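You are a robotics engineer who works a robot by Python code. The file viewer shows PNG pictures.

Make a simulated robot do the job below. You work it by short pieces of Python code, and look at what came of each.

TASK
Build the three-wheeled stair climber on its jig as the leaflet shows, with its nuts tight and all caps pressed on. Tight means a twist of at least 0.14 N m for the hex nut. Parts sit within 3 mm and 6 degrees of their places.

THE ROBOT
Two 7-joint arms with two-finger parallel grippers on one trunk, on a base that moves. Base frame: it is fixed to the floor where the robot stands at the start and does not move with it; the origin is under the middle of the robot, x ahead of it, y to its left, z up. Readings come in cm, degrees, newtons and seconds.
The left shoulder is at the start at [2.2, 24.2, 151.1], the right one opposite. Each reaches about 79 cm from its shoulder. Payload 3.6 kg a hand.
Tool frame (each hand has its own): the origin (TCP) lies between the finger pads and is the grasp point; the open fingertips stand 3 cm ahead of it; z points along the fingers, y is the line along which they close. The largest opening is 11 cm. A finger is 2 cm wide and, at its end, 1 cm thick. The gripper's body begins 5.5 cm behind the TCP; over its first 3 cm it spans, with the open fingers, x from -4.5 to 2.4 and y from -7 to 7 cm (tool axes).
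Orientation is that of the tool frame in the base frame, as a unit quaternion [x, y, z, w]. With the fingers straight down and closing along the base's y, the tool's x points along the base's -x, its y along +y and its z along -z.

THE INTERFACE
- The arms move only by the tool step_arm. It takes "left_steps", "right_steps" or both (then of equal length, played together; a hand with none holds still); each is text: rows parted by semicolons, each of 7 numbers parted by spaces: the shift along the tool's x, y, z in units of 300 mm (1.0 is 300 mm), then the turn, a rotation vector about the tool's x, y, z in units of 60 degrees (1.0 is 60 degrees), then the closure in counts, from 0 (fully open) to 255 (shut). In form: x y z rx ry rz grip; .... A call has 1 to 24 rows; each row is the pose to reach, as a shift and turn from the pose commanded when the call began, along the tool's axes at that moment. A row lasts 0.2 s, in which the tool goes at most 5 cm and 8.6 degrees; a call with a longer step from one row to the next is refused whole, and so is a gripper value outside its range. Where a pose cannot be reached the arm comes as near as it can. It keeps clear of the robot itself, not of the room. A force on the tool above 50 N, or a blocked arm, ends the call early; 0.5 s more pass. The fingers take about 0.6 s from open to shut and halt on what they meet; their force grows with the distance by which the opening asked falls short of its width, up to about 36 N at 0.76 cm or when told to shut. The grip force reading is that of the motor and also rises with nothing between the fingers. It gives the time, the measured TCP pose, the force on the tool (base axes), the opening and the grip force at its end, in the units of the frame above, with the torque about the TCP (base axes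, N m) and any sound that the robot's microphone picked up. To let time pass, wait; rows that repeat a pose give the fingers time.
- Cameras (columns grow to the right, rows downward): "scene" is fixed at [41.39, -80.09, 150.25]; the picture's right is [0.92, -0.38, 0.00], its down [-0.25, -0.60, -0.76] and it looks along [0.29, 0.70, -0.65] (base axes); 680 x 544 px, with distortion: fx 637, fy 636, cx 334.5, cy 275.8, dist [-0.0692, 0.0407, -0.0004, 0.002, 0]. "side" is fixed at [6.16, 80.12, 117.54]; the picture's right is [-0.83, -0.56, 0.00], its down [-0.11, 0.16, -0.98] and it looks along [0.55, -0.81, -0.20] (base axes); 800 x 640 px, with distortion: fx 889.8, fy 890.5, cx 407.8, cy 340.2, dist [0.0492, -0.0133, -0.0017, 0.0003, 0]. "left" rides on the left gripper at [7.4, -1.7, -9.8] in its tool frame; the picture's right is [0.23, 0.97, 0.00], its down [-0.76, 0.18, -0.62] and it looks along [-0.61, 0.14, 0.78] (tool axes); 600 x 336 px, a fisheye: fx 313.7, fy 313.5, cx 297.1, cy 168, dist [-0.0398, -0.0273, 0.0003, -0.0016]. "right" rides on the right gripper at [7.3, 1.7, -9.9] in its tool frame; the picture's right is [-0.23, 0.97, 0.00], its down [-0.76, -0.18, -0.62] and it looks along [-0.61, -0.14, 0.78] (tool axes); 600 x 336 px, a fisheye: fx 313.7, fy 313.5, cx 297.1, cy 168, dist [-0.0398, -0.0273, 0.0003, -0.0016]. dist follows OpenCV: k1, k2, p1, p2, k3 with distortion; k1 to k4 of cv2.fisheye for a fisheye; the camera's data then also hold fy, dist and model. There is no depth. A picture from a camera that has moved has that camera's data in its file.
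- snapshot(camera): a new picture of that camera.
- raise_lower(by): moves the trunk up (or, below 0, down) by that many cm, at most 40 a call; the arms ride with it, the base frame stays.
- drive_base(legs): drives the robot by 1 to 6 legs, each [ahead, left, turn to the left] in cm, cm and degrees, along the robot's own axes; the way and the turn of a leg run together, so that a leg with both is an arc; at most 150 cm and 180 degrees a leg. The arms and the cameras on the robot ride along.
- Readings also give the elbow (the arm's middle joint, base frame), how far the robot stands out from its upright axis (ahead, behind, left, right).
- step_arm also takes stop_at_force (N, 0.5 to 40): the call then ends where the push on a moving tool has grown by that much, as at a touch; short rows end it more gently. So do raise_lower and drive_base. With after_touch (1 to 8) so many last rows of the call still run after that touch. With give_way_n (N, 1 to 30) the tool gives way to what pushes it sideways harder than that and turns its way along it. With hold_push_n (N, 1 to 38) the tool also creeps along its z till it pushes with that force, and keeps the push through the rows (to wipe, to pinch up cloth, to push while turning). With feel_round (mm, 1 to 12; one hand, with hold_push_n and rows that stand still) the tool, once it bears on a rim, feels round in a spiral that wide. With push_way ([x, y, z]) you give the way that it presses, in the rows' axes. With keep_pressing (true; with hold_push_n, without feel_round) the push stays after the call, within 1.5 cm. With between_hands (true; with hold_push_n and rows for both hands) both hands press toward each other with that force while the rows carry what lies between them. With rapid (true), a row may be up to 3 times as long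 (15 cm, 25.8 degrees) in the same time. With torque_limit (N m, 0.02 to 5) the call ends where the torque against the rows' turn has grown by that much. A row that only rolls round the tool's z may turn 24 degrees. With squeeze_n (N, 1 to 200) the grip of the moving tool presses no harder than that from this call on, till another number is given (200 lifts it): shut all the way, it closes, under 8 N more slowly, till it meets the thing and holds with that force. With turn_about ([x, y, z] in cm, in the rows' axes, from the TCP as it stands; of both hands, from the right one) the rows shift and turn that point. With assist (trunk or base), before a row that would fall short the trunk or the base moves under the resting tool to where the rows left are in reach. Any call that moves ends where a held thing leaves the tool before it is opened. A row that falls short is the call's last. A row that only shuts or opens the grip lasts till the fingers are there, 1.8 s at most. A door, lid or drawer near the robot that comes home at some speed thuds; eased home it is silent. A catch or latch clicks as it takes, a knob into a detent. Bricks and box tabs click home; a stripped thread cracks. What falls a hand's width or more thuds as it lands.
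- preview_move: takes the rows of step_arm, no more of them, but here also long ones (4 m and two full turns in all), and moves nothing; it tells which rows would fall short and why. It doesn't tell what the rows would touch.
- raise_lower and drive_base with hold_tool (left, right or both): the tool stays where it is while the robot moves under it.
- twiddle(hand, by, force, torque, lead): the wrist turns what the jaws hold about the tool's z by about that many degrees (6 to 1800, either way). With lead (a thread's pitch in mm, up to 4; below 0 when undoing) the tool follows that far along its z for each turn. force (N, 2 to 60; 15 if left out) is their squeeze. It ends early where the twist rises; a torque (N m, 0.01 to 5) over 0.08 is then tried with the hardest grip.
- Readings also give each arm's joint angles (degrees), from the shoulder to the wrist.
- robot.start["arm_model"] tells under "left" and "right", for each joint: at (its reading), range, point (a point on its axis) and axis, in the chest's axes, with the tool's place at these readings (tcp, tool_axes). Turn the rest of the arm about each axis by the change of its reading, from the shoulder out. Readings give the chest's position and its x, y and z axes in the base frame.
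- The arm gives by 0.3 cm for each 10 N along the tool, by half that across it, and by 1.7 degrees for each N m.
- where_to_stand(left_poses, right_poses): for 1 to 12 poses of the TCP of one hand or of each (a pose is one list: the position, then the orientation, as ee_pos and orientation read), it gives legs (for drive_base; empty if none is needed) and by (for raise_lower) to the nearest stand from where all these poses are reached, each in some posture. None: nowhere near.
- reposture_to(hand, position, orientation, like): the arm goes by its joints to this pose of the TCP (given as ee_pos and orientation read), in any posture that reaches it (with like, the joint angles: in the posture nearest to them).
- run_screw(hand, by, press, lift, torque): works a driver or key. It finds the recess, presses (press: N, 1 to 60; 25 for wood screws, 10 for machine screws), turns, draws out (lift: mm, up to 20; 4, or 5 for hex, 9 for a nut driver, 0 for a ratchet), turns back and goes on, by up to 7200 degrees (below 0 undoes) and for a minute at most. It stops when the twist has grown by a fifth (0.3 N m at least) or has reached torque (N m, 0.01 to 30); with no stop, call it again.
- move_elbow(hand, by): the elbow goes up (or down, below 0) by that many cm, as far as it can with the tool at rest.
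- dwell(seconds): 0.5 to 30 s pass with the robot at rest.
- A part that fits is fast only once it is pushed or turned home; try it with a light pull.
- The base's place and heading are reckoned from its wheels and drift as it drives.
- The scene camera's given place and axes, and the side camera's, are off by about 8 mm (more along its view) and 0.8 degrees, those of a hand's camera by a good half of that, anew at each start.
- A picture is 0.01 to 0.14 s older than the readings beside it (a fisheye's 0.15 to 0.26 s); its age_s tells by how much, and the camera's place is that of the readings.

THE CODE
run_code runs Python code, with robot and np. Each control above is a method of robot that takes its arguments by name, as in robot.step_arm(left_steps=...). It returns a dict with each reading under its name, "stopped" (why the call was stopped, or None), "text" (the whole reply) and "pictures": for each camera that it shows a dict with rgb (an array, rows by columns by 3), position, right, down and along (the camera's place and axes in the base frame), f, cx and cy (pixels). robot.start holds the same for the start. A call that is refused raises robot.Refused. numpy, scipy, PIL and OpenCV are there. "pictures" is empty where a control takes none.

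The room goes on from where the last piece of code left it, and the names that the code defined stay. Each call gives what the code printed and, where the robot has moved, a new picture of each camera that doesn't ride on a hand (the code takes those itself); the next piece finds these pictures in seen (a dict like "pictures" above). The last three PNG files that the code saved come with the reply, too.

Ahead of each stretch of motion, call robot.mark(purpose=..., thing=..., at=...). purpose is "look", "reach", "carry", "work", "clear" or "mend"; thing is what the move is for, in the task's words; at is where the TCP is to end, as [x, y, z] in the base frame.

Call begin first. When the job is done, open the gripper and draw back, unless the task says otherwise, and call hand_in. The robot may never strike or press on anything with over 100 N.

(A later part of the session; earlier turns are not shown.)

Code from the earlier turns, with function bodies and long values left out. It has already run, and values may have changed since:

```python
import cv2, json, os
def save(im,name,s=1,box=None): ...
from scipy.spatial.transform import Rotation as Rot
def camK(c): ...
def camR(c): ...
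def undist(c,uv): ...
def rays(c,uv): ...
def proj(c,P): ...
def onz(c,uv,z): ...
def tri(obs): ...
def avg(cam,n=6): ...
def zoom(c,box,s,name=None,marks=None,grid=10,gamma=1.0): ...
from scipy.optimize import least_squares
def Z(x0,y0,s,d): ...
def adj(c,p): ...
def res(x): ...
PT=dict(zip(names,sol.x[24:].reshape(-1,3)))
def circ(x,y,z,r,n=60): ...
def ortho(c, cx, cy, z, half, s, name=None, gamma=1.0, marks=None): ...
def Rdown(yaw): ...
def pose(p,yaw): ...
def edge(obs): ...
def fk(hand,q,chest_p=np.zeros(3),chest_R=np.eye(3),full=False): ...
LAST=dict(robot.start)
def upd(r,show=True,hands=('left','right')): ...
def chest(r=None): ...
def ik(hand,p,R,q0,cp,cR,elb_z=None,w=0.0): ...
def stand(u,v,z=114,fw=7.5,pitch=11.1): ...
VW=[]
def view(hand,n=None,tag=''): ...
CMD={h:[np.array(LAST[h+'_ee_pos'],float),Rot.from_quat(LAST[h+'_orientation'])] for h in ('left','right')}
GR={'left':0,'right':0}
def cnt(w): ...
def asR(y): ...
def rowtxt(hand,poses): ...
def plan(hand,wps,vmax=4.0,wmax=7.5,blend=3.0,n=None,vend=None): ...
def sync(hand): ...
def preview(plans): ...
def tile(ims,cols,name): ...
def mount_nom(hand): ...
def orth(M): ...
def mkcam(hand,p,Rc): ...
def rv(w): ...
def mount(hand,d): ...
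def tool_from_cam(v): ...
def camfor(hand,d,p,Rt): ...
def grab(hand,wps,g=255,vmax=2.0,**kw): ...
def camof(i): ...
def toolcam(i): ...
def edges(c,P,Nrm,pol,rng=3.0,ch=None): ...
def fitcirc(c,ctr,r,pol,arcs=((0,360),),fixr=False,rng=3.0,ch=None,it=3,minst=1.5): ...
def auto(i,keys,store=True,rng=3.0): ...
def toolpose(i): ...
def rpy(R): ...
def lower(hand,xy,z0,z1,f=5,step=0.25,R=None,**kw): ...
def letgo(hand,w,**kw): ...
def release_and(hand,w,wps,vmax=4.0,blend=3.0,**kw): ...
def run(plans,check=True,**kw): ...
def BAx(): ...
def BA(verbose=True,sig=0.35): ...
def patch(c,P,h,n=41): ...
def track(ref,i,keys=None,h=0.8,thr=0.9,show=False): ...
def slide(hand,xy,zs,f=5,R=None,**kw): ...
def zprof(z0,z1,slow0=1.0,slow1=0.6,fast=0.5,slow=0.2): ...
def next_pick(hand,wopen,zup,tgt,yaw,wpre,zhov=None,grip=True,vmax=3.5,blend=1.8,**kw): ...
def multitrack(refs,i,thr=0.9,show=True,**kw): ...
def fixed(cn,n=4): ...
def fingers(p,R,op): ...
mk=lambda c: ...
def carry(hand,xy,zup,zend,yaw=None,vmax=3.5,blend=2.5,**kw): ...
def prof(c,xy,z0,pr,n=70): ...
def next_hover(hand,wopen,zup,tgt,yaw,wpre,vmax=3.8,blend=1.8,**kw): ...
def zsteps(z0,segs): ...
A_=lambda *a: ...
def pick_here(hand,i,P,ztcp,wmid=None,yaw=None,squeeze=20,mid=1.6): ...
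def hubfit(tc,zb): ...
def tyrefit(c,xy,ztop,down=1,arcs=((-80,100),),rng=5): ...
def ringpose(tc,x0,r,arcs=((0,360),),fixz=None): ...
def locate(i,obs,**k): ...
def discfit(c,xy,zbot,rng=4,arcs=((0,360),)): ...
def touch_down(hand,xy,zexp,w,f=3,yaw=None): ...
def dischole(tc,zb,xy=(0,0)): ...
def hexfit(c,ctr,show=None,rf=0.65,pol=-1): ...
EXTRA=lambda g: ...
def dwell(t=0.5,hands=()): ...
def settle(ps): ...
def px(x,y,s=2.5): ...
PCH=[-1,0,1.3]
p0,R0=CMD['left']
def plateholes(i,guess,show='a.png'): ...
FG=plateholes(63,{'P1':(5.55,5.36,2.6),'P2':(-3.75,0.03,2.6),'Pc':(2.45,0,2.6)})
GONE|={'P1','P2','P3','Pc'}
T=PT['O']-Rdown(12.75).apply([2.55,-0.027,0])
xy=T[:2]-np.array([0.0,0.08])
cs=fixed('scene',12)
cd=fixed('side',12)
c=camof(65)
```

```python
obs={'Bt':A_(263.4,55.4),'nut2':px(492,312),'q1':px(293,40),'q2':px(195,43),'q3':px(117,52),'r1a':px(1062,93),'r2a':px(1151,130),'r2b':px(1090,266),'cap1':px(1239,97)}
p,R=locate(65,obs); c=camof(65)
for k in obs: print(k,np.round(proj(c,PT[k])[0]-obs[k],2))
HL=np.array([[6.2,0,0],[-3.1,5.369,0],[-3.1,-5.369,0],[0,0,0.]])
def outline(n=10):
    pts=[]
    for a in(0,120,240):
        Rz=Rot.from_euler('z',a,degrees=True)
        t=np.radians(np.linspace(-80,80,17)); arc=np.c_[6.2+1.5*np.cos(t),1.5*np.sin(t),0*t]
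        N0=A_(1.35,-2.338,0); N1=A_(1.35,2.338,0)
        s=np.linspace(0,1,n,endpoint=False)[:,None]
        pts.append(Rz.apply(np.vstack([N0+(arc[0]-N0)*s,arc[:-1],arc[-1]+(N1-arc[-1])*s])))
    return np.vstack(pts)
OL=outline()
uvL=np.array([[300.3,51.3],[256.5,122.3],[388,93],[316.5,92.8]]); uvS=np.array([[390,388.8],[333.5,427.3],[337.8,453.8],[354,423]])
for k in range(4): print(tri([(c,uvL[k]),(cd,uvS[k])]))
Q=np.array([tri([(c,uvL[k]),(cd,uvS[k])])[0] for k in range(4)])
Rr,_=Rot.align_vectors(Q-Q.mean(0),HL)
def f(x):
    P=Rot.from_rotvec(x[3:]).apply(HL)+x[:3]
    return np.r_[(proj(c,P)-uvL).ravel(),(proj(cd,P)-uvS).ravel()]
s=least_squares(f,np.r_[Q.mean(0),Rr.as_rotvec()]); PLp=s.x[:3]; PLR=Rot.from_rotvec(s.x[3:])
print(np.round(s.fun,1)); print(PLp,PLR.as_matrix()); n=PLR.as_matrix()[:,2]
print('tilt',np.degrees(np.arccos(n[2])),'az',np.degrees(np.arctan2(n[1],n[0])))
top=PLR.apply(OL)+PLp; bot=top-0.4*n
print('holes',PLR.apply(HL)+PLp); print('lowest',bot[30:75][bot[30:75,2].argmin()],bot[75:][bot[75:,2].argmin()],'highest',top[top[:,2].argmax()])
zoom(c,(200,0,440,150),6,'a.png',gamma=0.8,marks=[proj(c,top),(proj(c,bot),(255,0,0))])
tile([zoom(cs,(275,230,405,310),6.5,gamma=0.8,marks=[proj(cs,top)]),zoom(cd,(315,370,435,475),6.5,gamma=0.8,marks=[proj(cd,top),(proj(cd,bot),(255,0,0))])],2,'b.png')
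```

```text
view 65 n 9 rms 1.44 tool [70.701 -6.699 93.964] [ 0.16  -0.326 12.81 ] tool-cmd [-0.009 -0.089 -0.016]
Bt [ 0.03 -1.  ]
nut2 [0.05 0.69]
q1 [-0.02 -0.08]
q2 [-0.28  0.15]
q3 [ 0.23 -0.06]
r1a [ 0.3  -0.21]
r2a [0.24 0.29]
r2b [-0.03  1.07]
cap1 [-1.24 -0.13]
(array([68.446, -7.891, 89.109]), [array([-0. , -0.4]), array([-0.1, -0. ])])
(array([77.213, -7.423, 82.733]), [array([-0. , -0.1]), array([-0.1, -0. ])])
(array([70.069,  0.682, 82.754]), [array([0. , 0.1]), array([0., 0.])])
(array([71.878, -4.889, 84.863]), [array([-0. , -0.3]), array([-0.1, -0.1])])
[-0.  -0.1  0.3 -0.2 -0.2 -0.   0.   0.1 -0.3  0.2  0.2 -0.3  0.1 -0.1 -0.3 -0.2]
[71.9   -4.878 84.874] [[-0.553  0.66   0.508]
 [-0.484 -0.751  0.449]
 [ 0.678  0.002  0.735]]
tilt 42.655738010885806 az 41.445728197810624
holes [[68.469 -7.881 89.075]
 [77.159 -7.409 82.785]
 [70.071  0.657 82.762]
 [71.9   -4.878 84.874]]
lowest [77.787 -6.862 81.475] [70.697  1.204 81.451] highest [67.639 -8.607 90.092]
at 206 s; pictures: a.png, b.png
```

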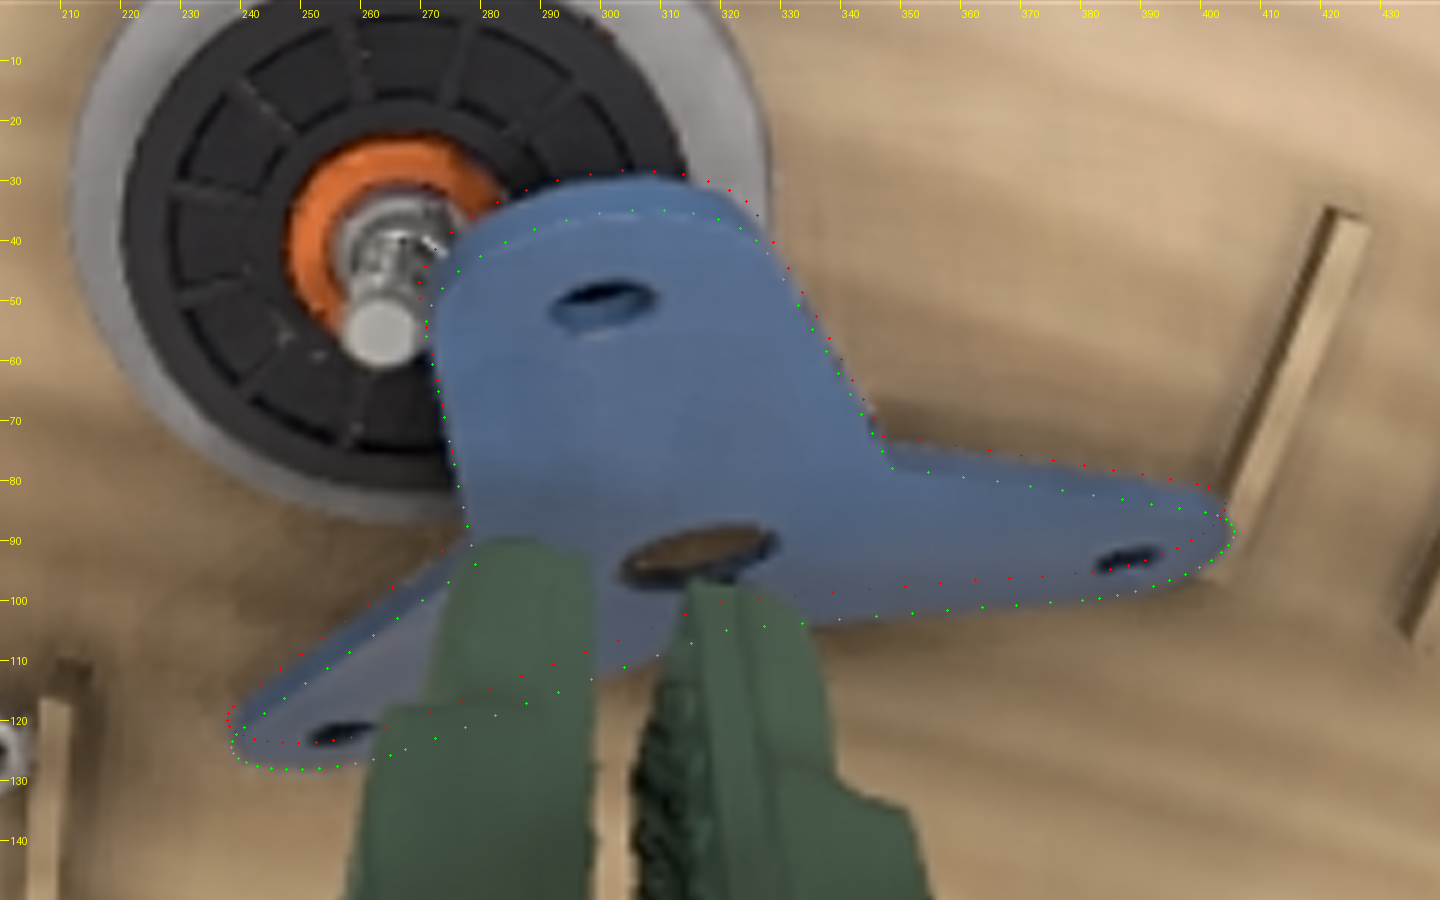

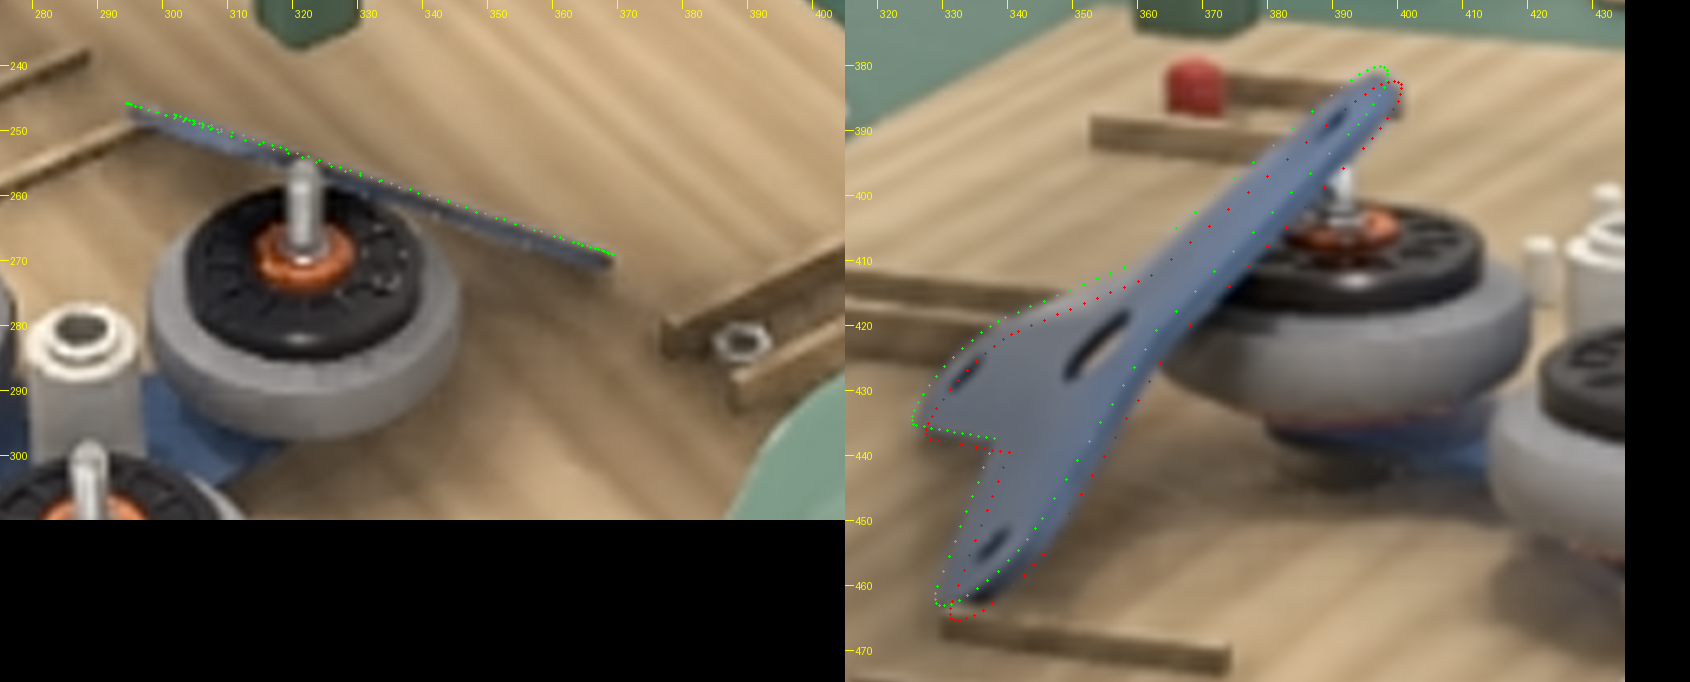

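```python
print(robot.start['left_opening'],robot.start['right_opening'])
print([ (j['range']) for j in robot.start['arm_model']['left']['joints']] if 'joints' in robot.start['arm_model']['left'] else robot.start['arm_model']['left'])
ex=PLR.as_matrix()[:,0]; n=PLR.as_matrix()[:,2]
ty=-ex; tz=-n; tx=np.cross(ty,tz); RT=Rot.from_matrix(np.c_[tx,ty,tz]); print(tx)
G0=PLp+2.30*ex
hov=G0+n*3.8
ps=plan('left',[(G0+n*8.5,RT,0),(hov,RT,0)],vmax=2.5,blend=2.0)
ps=settle(ps); print(len(ps))
print(robot.preview_move(left_steps=rowtxt('left',ps))['text'])
# clearance of finger boxes to the plate / bolt
g=np.array([[x,y,z] for x in(-1,0,1) for y in(0,.5,1.2) for z in np.linspace(-5,3,17)])
tt=np.array([[x,y,0] for x in np.arange(-5,8,.25) for y in np.arange(-7,7,.25)])
from matplotlib.path import Path as MP
```

```text
11.0 10.98
{'at': [25.98, 46.3, -23.47, 77.96, 85.93, -109.99, 42.37], 'range': [[-66.0, 170.0], [-23.0, 147.0], [-147.0, 147.0], [2.0, 144.0], [-164.0, 164.0], [-164.0, 164.0], [-172.0, 172.0]], 'point': [[1.94, 17.35, 0.03], [1.94, 24.15, 0.03], [4.78, 30.92, -5.78], [14.16, 45.91, -18.92], [23.6, 47.05, -20.68], [43.05, 44.73, -20.48], [43.07, 44.73, -25.98]], 'axis': [[0.0, -1.0, -0.0001], [0.8988, -0.0001, 0.4383], [-0.3028, -0.7231, 0.6209], [-0.0673, -0.6336, -0.7707], [-0.9929, 0.1183, -0.0106], [-0.5854, -0.6402, 0.4976], [-0.0045, 0.0, 1.0]], 'slides': [False, False, False, False, False, False, False], 'tcp': [43.13, 44.73, -39.48], 'tool_axes': [[-1.0, -0.0008, -0.0045], [-0.0008, 1.0, 0.0], [0.0045, 0.0, -1.0]]}
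[-0.66   0.751 -0.002]
17
every row is in reach
Traceback (most recent call last):
  File "code98", line 13, in <module>
    from matplotlib.path import Path as MP
ModuleNotFoundError: No module named 'matplotlib'
at 206 s; pictures: scene, side
```

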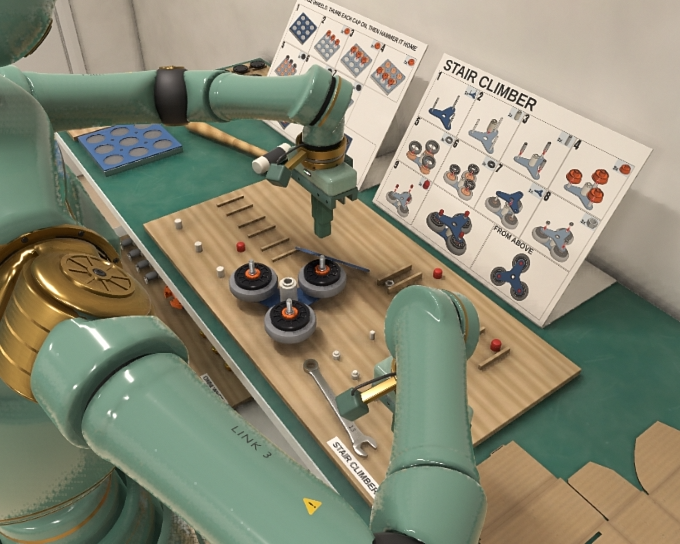

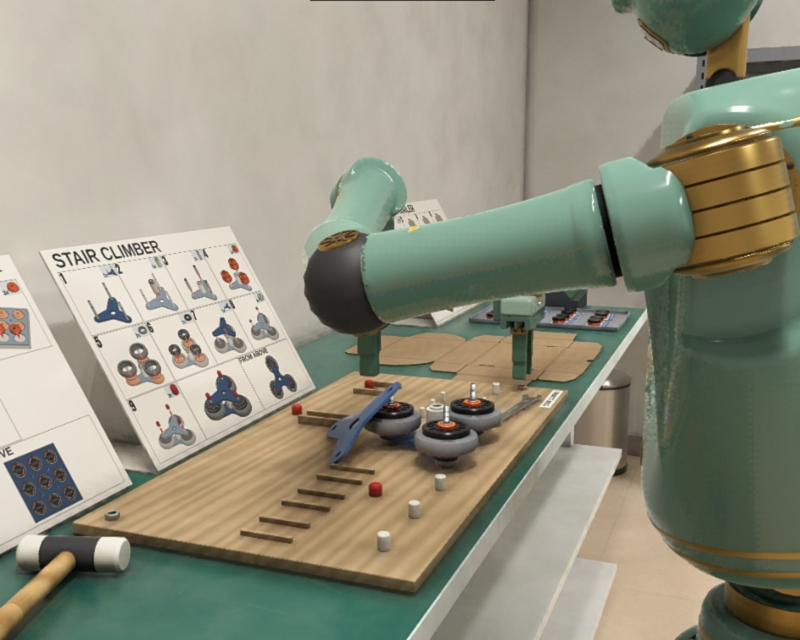

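```python
poly=OL[:,:2].astype(np.float32)
tt=np.array([[x,y,0] for x in np.arange(-5,8,.2) for y in np.arange(-7,7,.2) if cv2.pointPolygonTest(poly,(float(x),float(y)),False)>=0])
cloud=np.vstack([PLR.apply(tt)+PLp,top,[[*PT[k][:2],z] for k in('At','Bt','Ct') for z in np.arange(86,88.9,.2)]])
from scipy.spatial import cKDTree
kd=cKDTree(cloud)
def fingers(p,R,w):
    return R.apply(np.array([[x,s*(w/2+y),z] for s in(-1,1) for x in(-1,0,1) for y in(0,.5,1.0) for z in np.linspace(-5,3,17)]))+p
for p_,R_,g_ in ps:
    Fp=fingers(p_,R_,11*(1-g_/255)); print(np.round(p_,1),g_,'clr %.2f'%kd.query(Fp)[0].min(),'minz %.1f'%Fp[:,2].min())
```

```text
[70.9 -6.4 93.9] 245 clr 2.22 minz 90.9
[71.2 -6.1 93.8] 224 clr 2.27 minz 90.7
[71.6 -5.7 93.7] 200 clr 2.36 minz 90.3
[72.  -5.2 93.6] 175 clr 2.49 minz 90.0
[72.4 -4.8 93.5] 151 clr 2.68 minz 89.6
[72.8 -4.4 93.3] 126 clr 2.92 minz 89.1
[73.3 -3.9 93.2] 102 clr 3.24 minz 88.6
[73.7 -3.5 93.1] 77 clr 3.64 minz 88.0
[74.  -3.2 92.9] 53 clr 4.07 minz 87.4
[74.2 -2.9 92.7] 28 clr 4.44 minz 86.7
[74.3 -2.8 92.5] 4 clr 4.74 minz 85.9
[73.7 -3.3 90.9] 0 clr 3.02 minz 84.2
[72.9 -4.  89.8] 0 clr 1.54 minz 83.2
[72.6 -4.2 89.3] 0 clr 0.95 minz 82.7
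[72.6 -4.3 89.2] 0 clr 0.81 minz 82.6
[72.6 -4.3 89.2] 0 clr 0.81 minz 82.6
[72.6 -4.3 89.2] 0 clr 0.81 minz 82.6
at 206 s; pictures: none, as the robot has not moved
```

```python
q=np.array(LAST['left_joint angles']); cp=np.array(LAST['chest position']); cR=np.array(LAST['chest axes']).T
for p_,R_,g_ in ps[::3]+[ps[-1]]:
    q,e,el=ik('left',p_,R_,q,cp,cR); print(np.round(q),round(e,2),np.round(el,1))
robot.mark(purpose='mend',thing='blue top plate',at=list(G0+n*2.3))
r=run({'left':ps})
v=view('left',n=12,tag='tilted over plate')
c=camof(66)
zoom(c,(0,0,600,336),2.5,'b.png',grid=50,marks=[proj(c,top)])
```

```text
[  84.    9.  -70.   88.  122. -132.  120.] 0.0 [ 54.8  17.  105.9]
[  78.   10.  -59.   82.  124. -134.   96.] 0.0 [ 53.7  17.3 103. ]
[  75.    7.  -51.   70.  133. -140.   74.] 0.0 [ 53.7  16.1 102. ]
[  78.    2.  -48.   49.  147. -152.   55.] 0.0 [ 55.   13.5 103.7]
[  75.   -1.  -47.   45.  148. -155.   48.] 0.0 [ 54.6  12.  102.2]
[  74.   -0.  -46.   46.  147. -154.   48.] 0.0 [ 54.4  12.  101.5]
[  74.   -0.  -46.   46.  147. -154.   48.] 0.0 [ 54.4  12.  101.5]
t 209.8 stopped: None
  left [72.57, -4.49, 89.28] rpy [-42.8   -0.17 -48.66] F [-0.4, 0.3, 0.3] T [0.0, 0.0, 0.04] open 10.8 gf 0.0 elb [54.42, 12.8, 102.48] q [76.3, 1.2, -53.6, 46.0, 147.4, -146.4, 41.9]
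   ["left joints allow a turn about the tool's z of: [220.0, -150.0]"]
   meas-cmd [ 0.013 -0.203  0.053]
view 66 left tilted over plate [71.71  4.78 97.51] [72.57 -4.49 89.28]
at 210 s; pictures: scene, side, b.png
```

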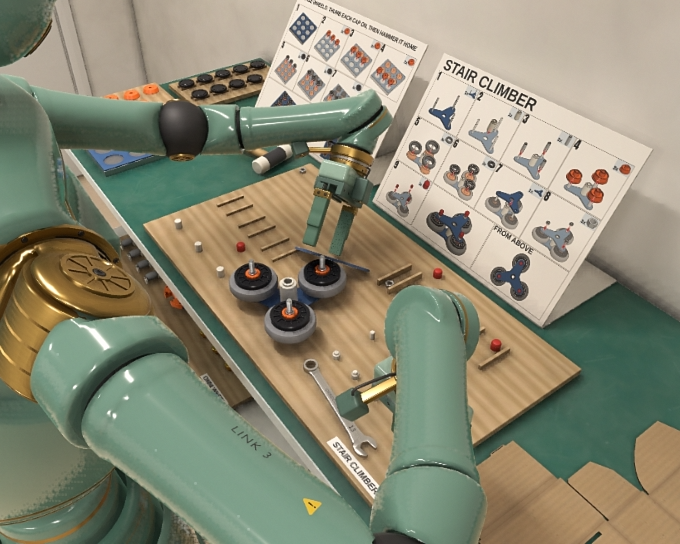

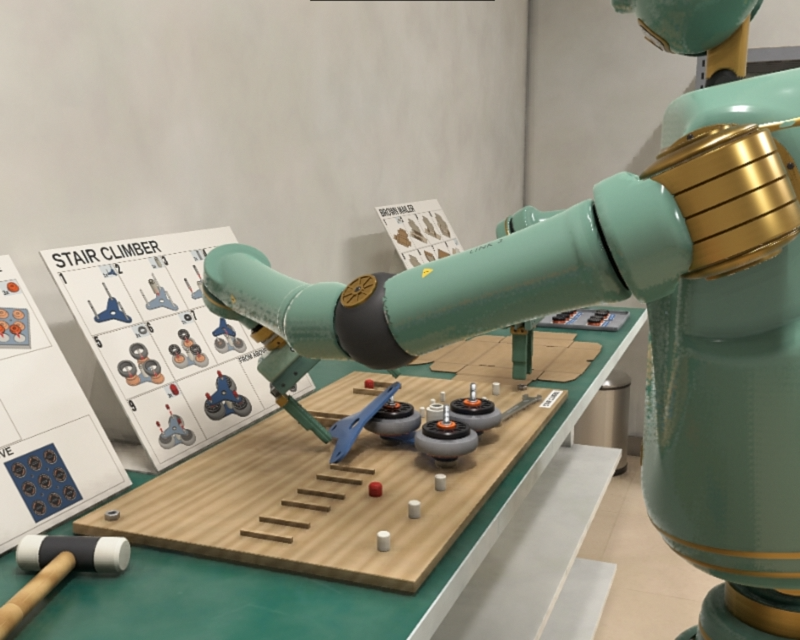

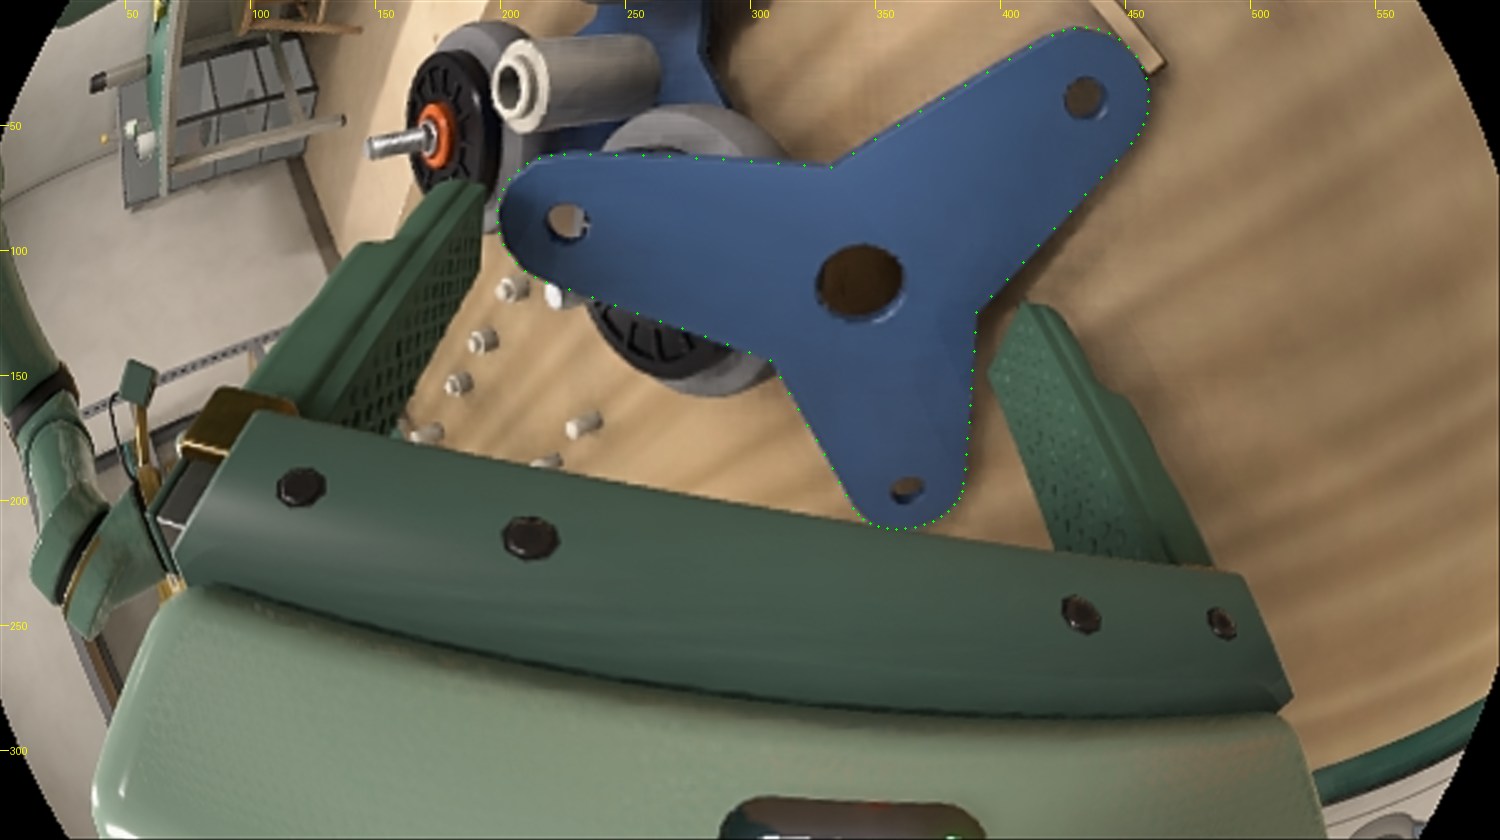

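```python
def outl(rt=1.47,rn=2.68,n=12):
    P=[];N=[]
    for a in(0,120,240):
        Rz=Rot.from_euler('z',a,degrees=True)
        N1=A_(rn*.5,rn*.866025,0); d=N1-A_(6.2,0,0); L=np.linalg.norm(d); ph=np.arctan2(d[1],d[0])-np.arccos(rt/L)
        t=np.linspace(-ph,ph,15); an=np.c_[np.cos(t),np.sin(t),0*t]; arc=A_(6.2,0,0)+rt*an
        s=np.linspace(0.06,0.95,n)[:,None]; N0=N1*[1,-1,1]
        P.append(Rz.apply(np.vstack([N0+(arc[0]-N0)*s,arc,N1+(arc[-1]-N1)*s]))); N.append(Rz.apply(np.vstack([np.tile(an[0],(n,1)),an,np.tile(an[-1],(n,1))])))
    return np.vstack(P),np.vstack(N)
def platefit(tc,p0,R0,rt=1.47,rn=2.68,free=True,holes=True,rng=3.5):
    x=np.r_[p0,0,0,0,rt,rn,0.45,0.95]
    def model(x,sel=None):
        P,N=outl(x[6],x[7]); a=np.radians(np.arange(0,360,15)); an=np.c_[np.cos(a),np.sin(a),0*a]
        P=np.vstack([P]+[HL[k]+an*(x[8] if k<3 else x[9]) for k in range(4)]); N=np.vstack([N]+[-an]*4)
        R=Rot.from_rotvec(x[3:6])*R0; P=R.apply(P)+x[:3]; N=R.apply(N); nz=R.apply([0,0,1.])
        vis=((tc['position']-P)*N).sum(1)>0          # side wall faces the camera: the silhouette is the lower edge
        return P-0.4*nz*(vis if sel is None else sel)[:,None],N,vis
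    for it in range(3):
        P,N,vis=model(x); E,st,ok=edges(tc,P,N,-1,rng if it==0 else 2,PCH); ok&=st>4
        nO=len(outl()[0]); ok[nO:]&=(~vis[nO:])&holes
        uv=proj(tc,P); nn=proj(tc,P+N*.01)-uv; T=np.cross(N,[0,0,1.]); t=proj(tc,P+T*.01)-uv; t/=np.linalg.norm(t,axis=1,keepdims=True); nn=np.c_[-t[:,1],t[:,0]]
        x0=x.copy()
        def f(x): return np.r_[((proj(tc,model(x,vis)[0])-E)*nn).sum(1)[ok],(x[6:]-[rt,rn,.45,.95])*(1 if free else 300)]
        s=least_squares(f,x,loss='cauchy',f_scale=0.4); x=s.x
    R=Rot.from_rotvec(x[3:6])*R0
    print('plate in tool',np.round(x[:3],3),'rot vs guess deg',np.round(np.degrees(x[3:6]),2),'dims',np.round(x[6:],3),'res %.2f'%np.median(np.abs(s.fun)),ok.sum())
    return x[:3],R,x[6:],E[ok],model(x)[0]
Rpt=Rot.from_matrix(np.c_[[0,-1,0],[-1,0,0],[0,0,-1]])
tc=toolcam(66); pt,Rt_=toolpose(66); g=Rt_.T@(PLp-pt); print(g)
pp,Rp,dims,E,Pm=platefit(tc,g,Rpt)
print('tip',pp+Rp.apply([6.2+dims[0],0,0]),'notch',pp+Rp.apply([-dims[1],0,0]))
w=10.8
fin=np.array([[x,s*w/2,z] for s in(-1,1) for x in(-1,1) for z in np.arange(-3,3.01,.5)]+[[x,s*w/2,3] for s in(-1,1) for x in np.arange(-1,1,.25)])
zoom(tc,(150,0,480,230),4.6,'a.png',marks=[E,(proj(tc,fin),(255,0,0))],gamma=0.7)
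```

```text
[0.078 2.285 3.683]
plate in tool [0.05  2.284 3.648] rot vs guess deg [-0.44  0.44 -0.09] dims [1.456 2.698 0.489 0.97 ] res 0.20 161
tip [ 0.039 -5.372  3.706] notch [0.055 4.981 3.627]
at 210 s; pictures: a.png
```

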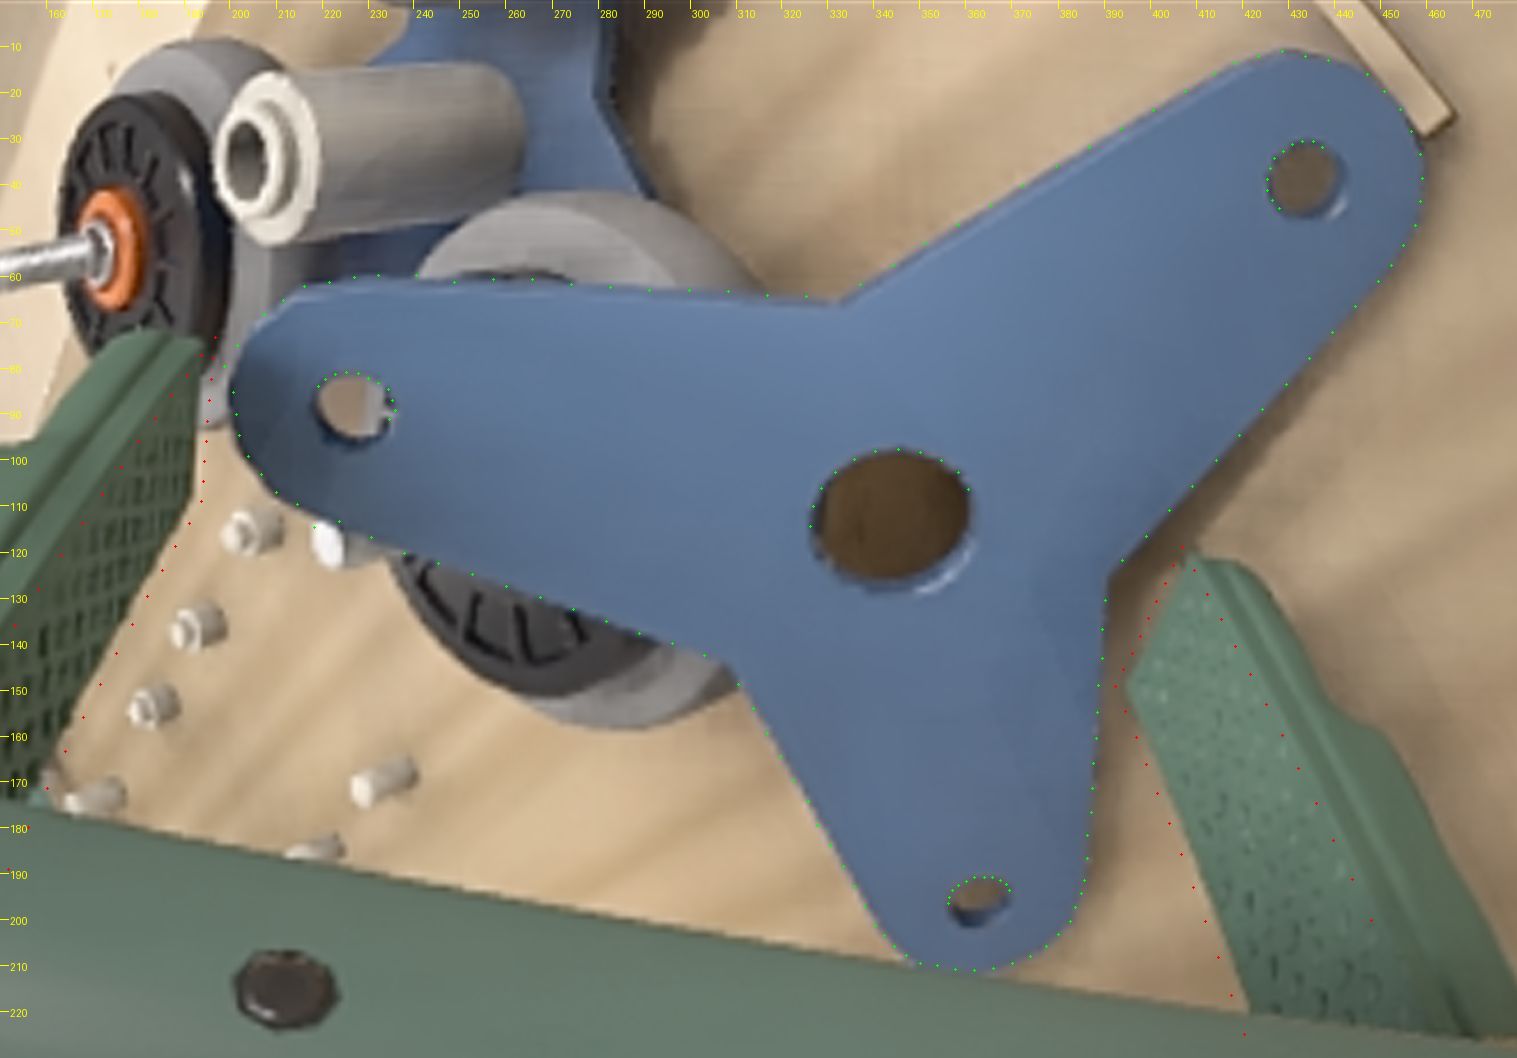

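```python
def along(hand,d,ds,g=None,**kw):
    p0,R0=CMD[hand]; d=np.asarray(d,float)
    ps=[(p0+R0.apply([d[0]*min(1,(k+1)/2),d[1]*min(1,(k+1)/2),s]),R0,GR[hand] if g is None else g) for k,s in enumerate(ds)]
    return run({hand:ps},**kw)
r=along('left',(0.03,0),[.15,.3,.45,.6,.7,.7],stop_at_force=2)
v=view('left',n=12,tag='tips level with plate')
tc=toolcam(67)
pp,Rp,dims,E,Pm=platefit(tc,pp-[0,0,.7],Rp)
print('tip',pp+Rp.apply([6.2+dims[0],0,0]),'notch',pp+Rp.apply([-dims[1],0,0]))
w=11.0
fin=np.array([[x,s*w/2,z] for s in(-1,1) for x in(-1,1) for z in np.arange(-3,3.01,.5)]+[[x,s*w/2,3] for s in(-1,1) for x in np.arange(-1,1,.25)])
zoom(tc,(150,0,480,230),4.6,'a.png',marks=[E,(proj(tc,fin),(255,0,0))],gamma=0.7)
```

```text
t 211.2 stopped: None
  left [72.22, -4.66, 88.72] rpy [-42.75  -0.03 -48.71] F [0.4, 0.3, -0.5] T [0.0, 0.04, 0.04] open 10.8 gf 0.1 elb [54.45, 13.06, 101.88] q [75.2, 1.5, -53.5, 47.5, 146.5, -145.6, 41.9]
   ["left joints allow a turn about the tool's z of: [230.0, -150.0]"]
   meas-cmd [ 0.038 -0.081  0.008]
view 67 left tips level with plate [71.3   4.52 96.97] [72.22 -4.66 88.72]
plate in tool [0.006 2.263 3.024] rot vs guess deg [ 0.11 -0.33  0.18] dims [1.462 2.693 0.49  0.969] res 0.19 149
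tip [ 0.018 -5.399  3.067] notch [0.001 4.955 3.008]
at 211 s; pictures: scene, side, a.png
```

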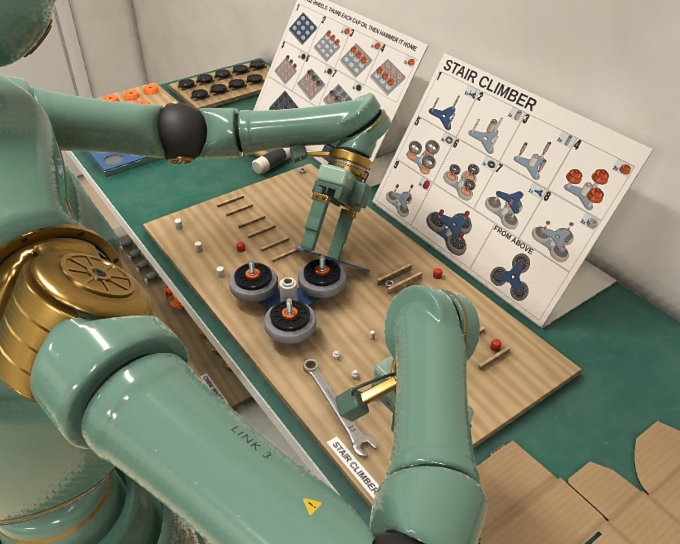

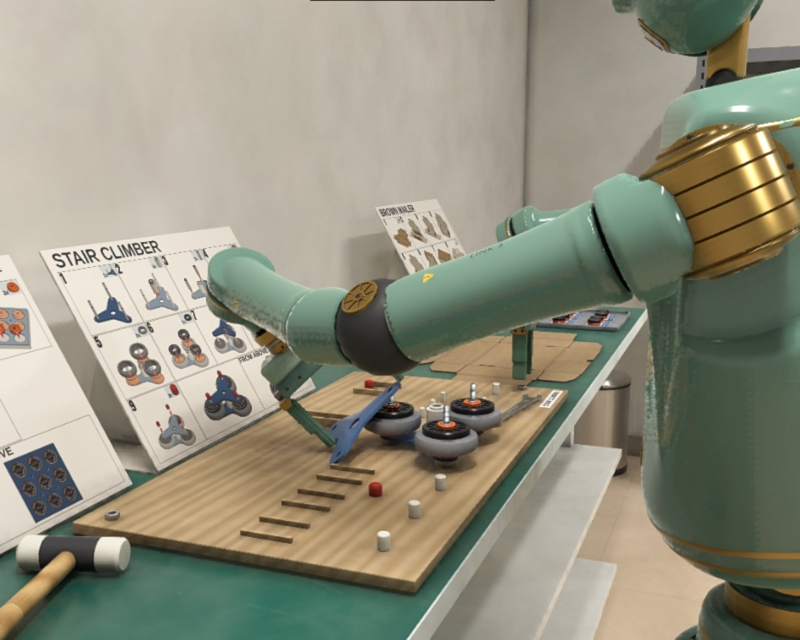

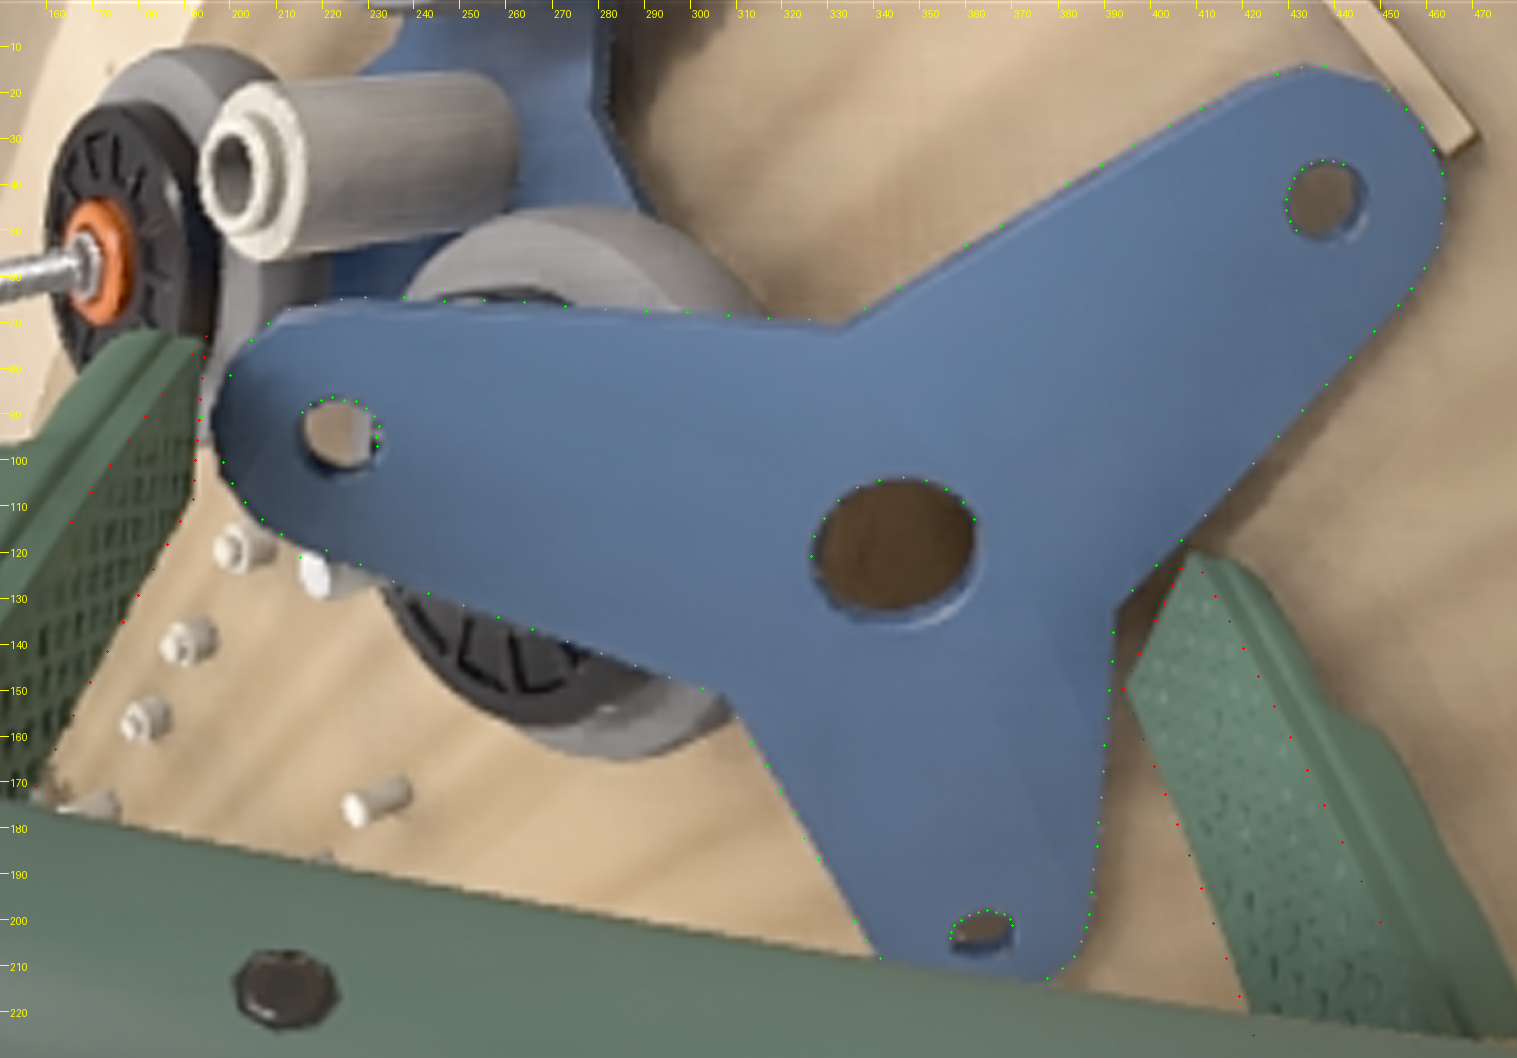

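```python
print([(i,v['open']) for i,v in enumerate(VW) if v['hand']=='left'])
st=robot.start['pictures']['left'] if 'left' in robot.start['pictures'] else None
ims=[]
srcs=[VW[1]['rgb'],VW[67]['rgb']]+([st['rgb']] if st else [])
for s_ in srcs:
    t_=dict(tc); t_['rgb']=s_
    ims+=[zoom(t_,(160,60,220,120),6,marks=[(proj(tc,fin),(255,0,0))],gamma=0.7),zoom(t_,(380,110,440,170),6,marks=[(proj(tc,fin),(255,0,0))],gamma=0.7)]
tile(ims,2,'a.png')
```

```text
[(1, 11.0), (21, 6.8), (22, 4.88), (23, 4.88), (24, 4.88), (25, 6.8), (26, 4.91), (27, 4.91), (28, 4.91), (29, 9.09), (30, 7.48), (31, 7.48), (32, 7.48), (33, 7.48), (52, 7.48), (53, 6.77), (54, 5.64), (55, 5.64), (56, 5.64), (57, 5.64), (58, 6.96), (59, 5.67), (60, 5.67), (61, 5.67), (62, 6.88), (63, 4.54), (64, 1.33), (65, 1.33), (66, 10.8), (67, 10.8)]
at 211 s; pictures: a.png
```

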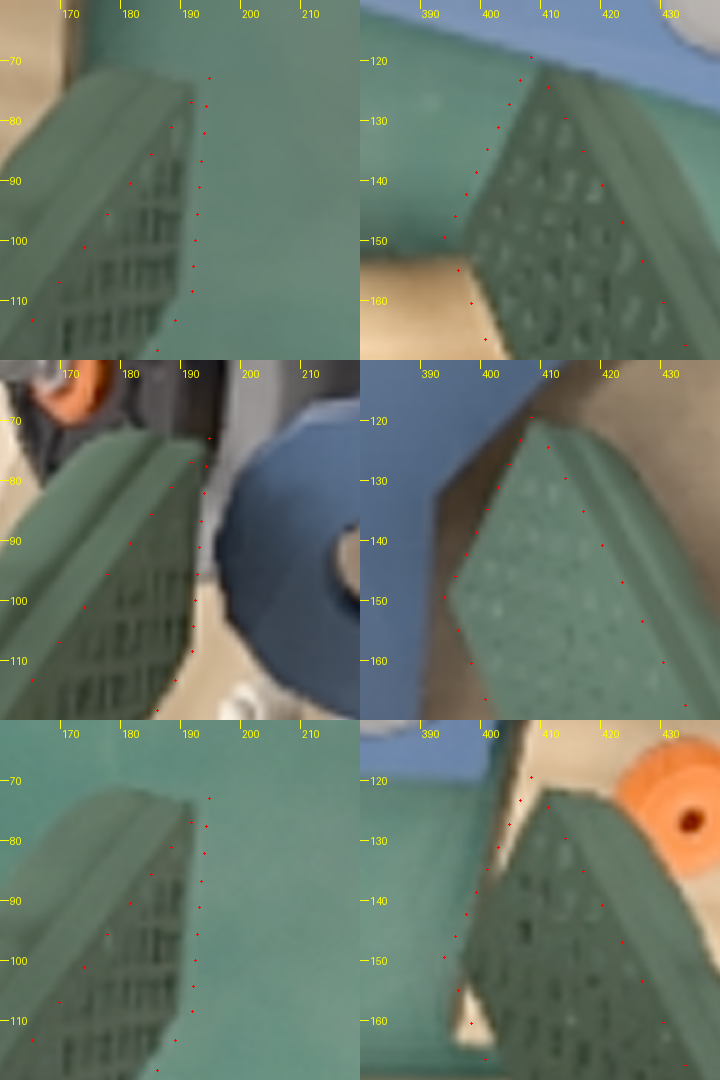

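```python
p0,R0=CMD['left']; pb=p0+R0.apply([0,-0.03,-0.25])
r=run({'left':[(pb,R0,0),(pb,R0,14),(pb,R0,0)]})
v=view('left',n=12,tag='reopened')
tc=toolcam(68)
pp,Rp,dims,E,Pm=platefit(tc,pp+[0,0,.25],Rp)
print('tip',pp+Rp.apply([6.2+dims[0],0,0]),'notch',pp+Rp.apply([-dims[1],0,0]))
zoom(tc,(150,0,480,230),4.6,'a.png',marks=[E,(proj(tc,fin),(255,0,0))],gamma=0.7)
```

```text
t 212.3 stopped: None
  left [72.34, -4.51, 88.89] rpy [-42.84  -0.08 -48.69] F [0.1, -0.4, 0.1] T [0.03, 0.03, 0.0] open 11.01 gf 0.0 elb [54.36, 12.67, 102.43] q [75.7, 1.3, -53.6, 46.6, 146.9, -146.0, 41.7]
   ["left joints allow a turn about the tool's z of: [220.0, -150.0]"]
   meas-cmd [ 0.048 -0.029 -0.027]
view 68 left reopened [71.54  4.55 97.21] [72.34 -4.51 88.89]
plate in tool [0.017 2.252 3.275] rot vs guess deg [-0.17  0.05 -0.1 ] dims [1.459 2.697 0.49  0.97 ] res 0.19 153
tip [ 0.016 -5.407  3.342] notch [0.017 4.949 3.252]
at 212 s; pictures: scene, side, a.png
```

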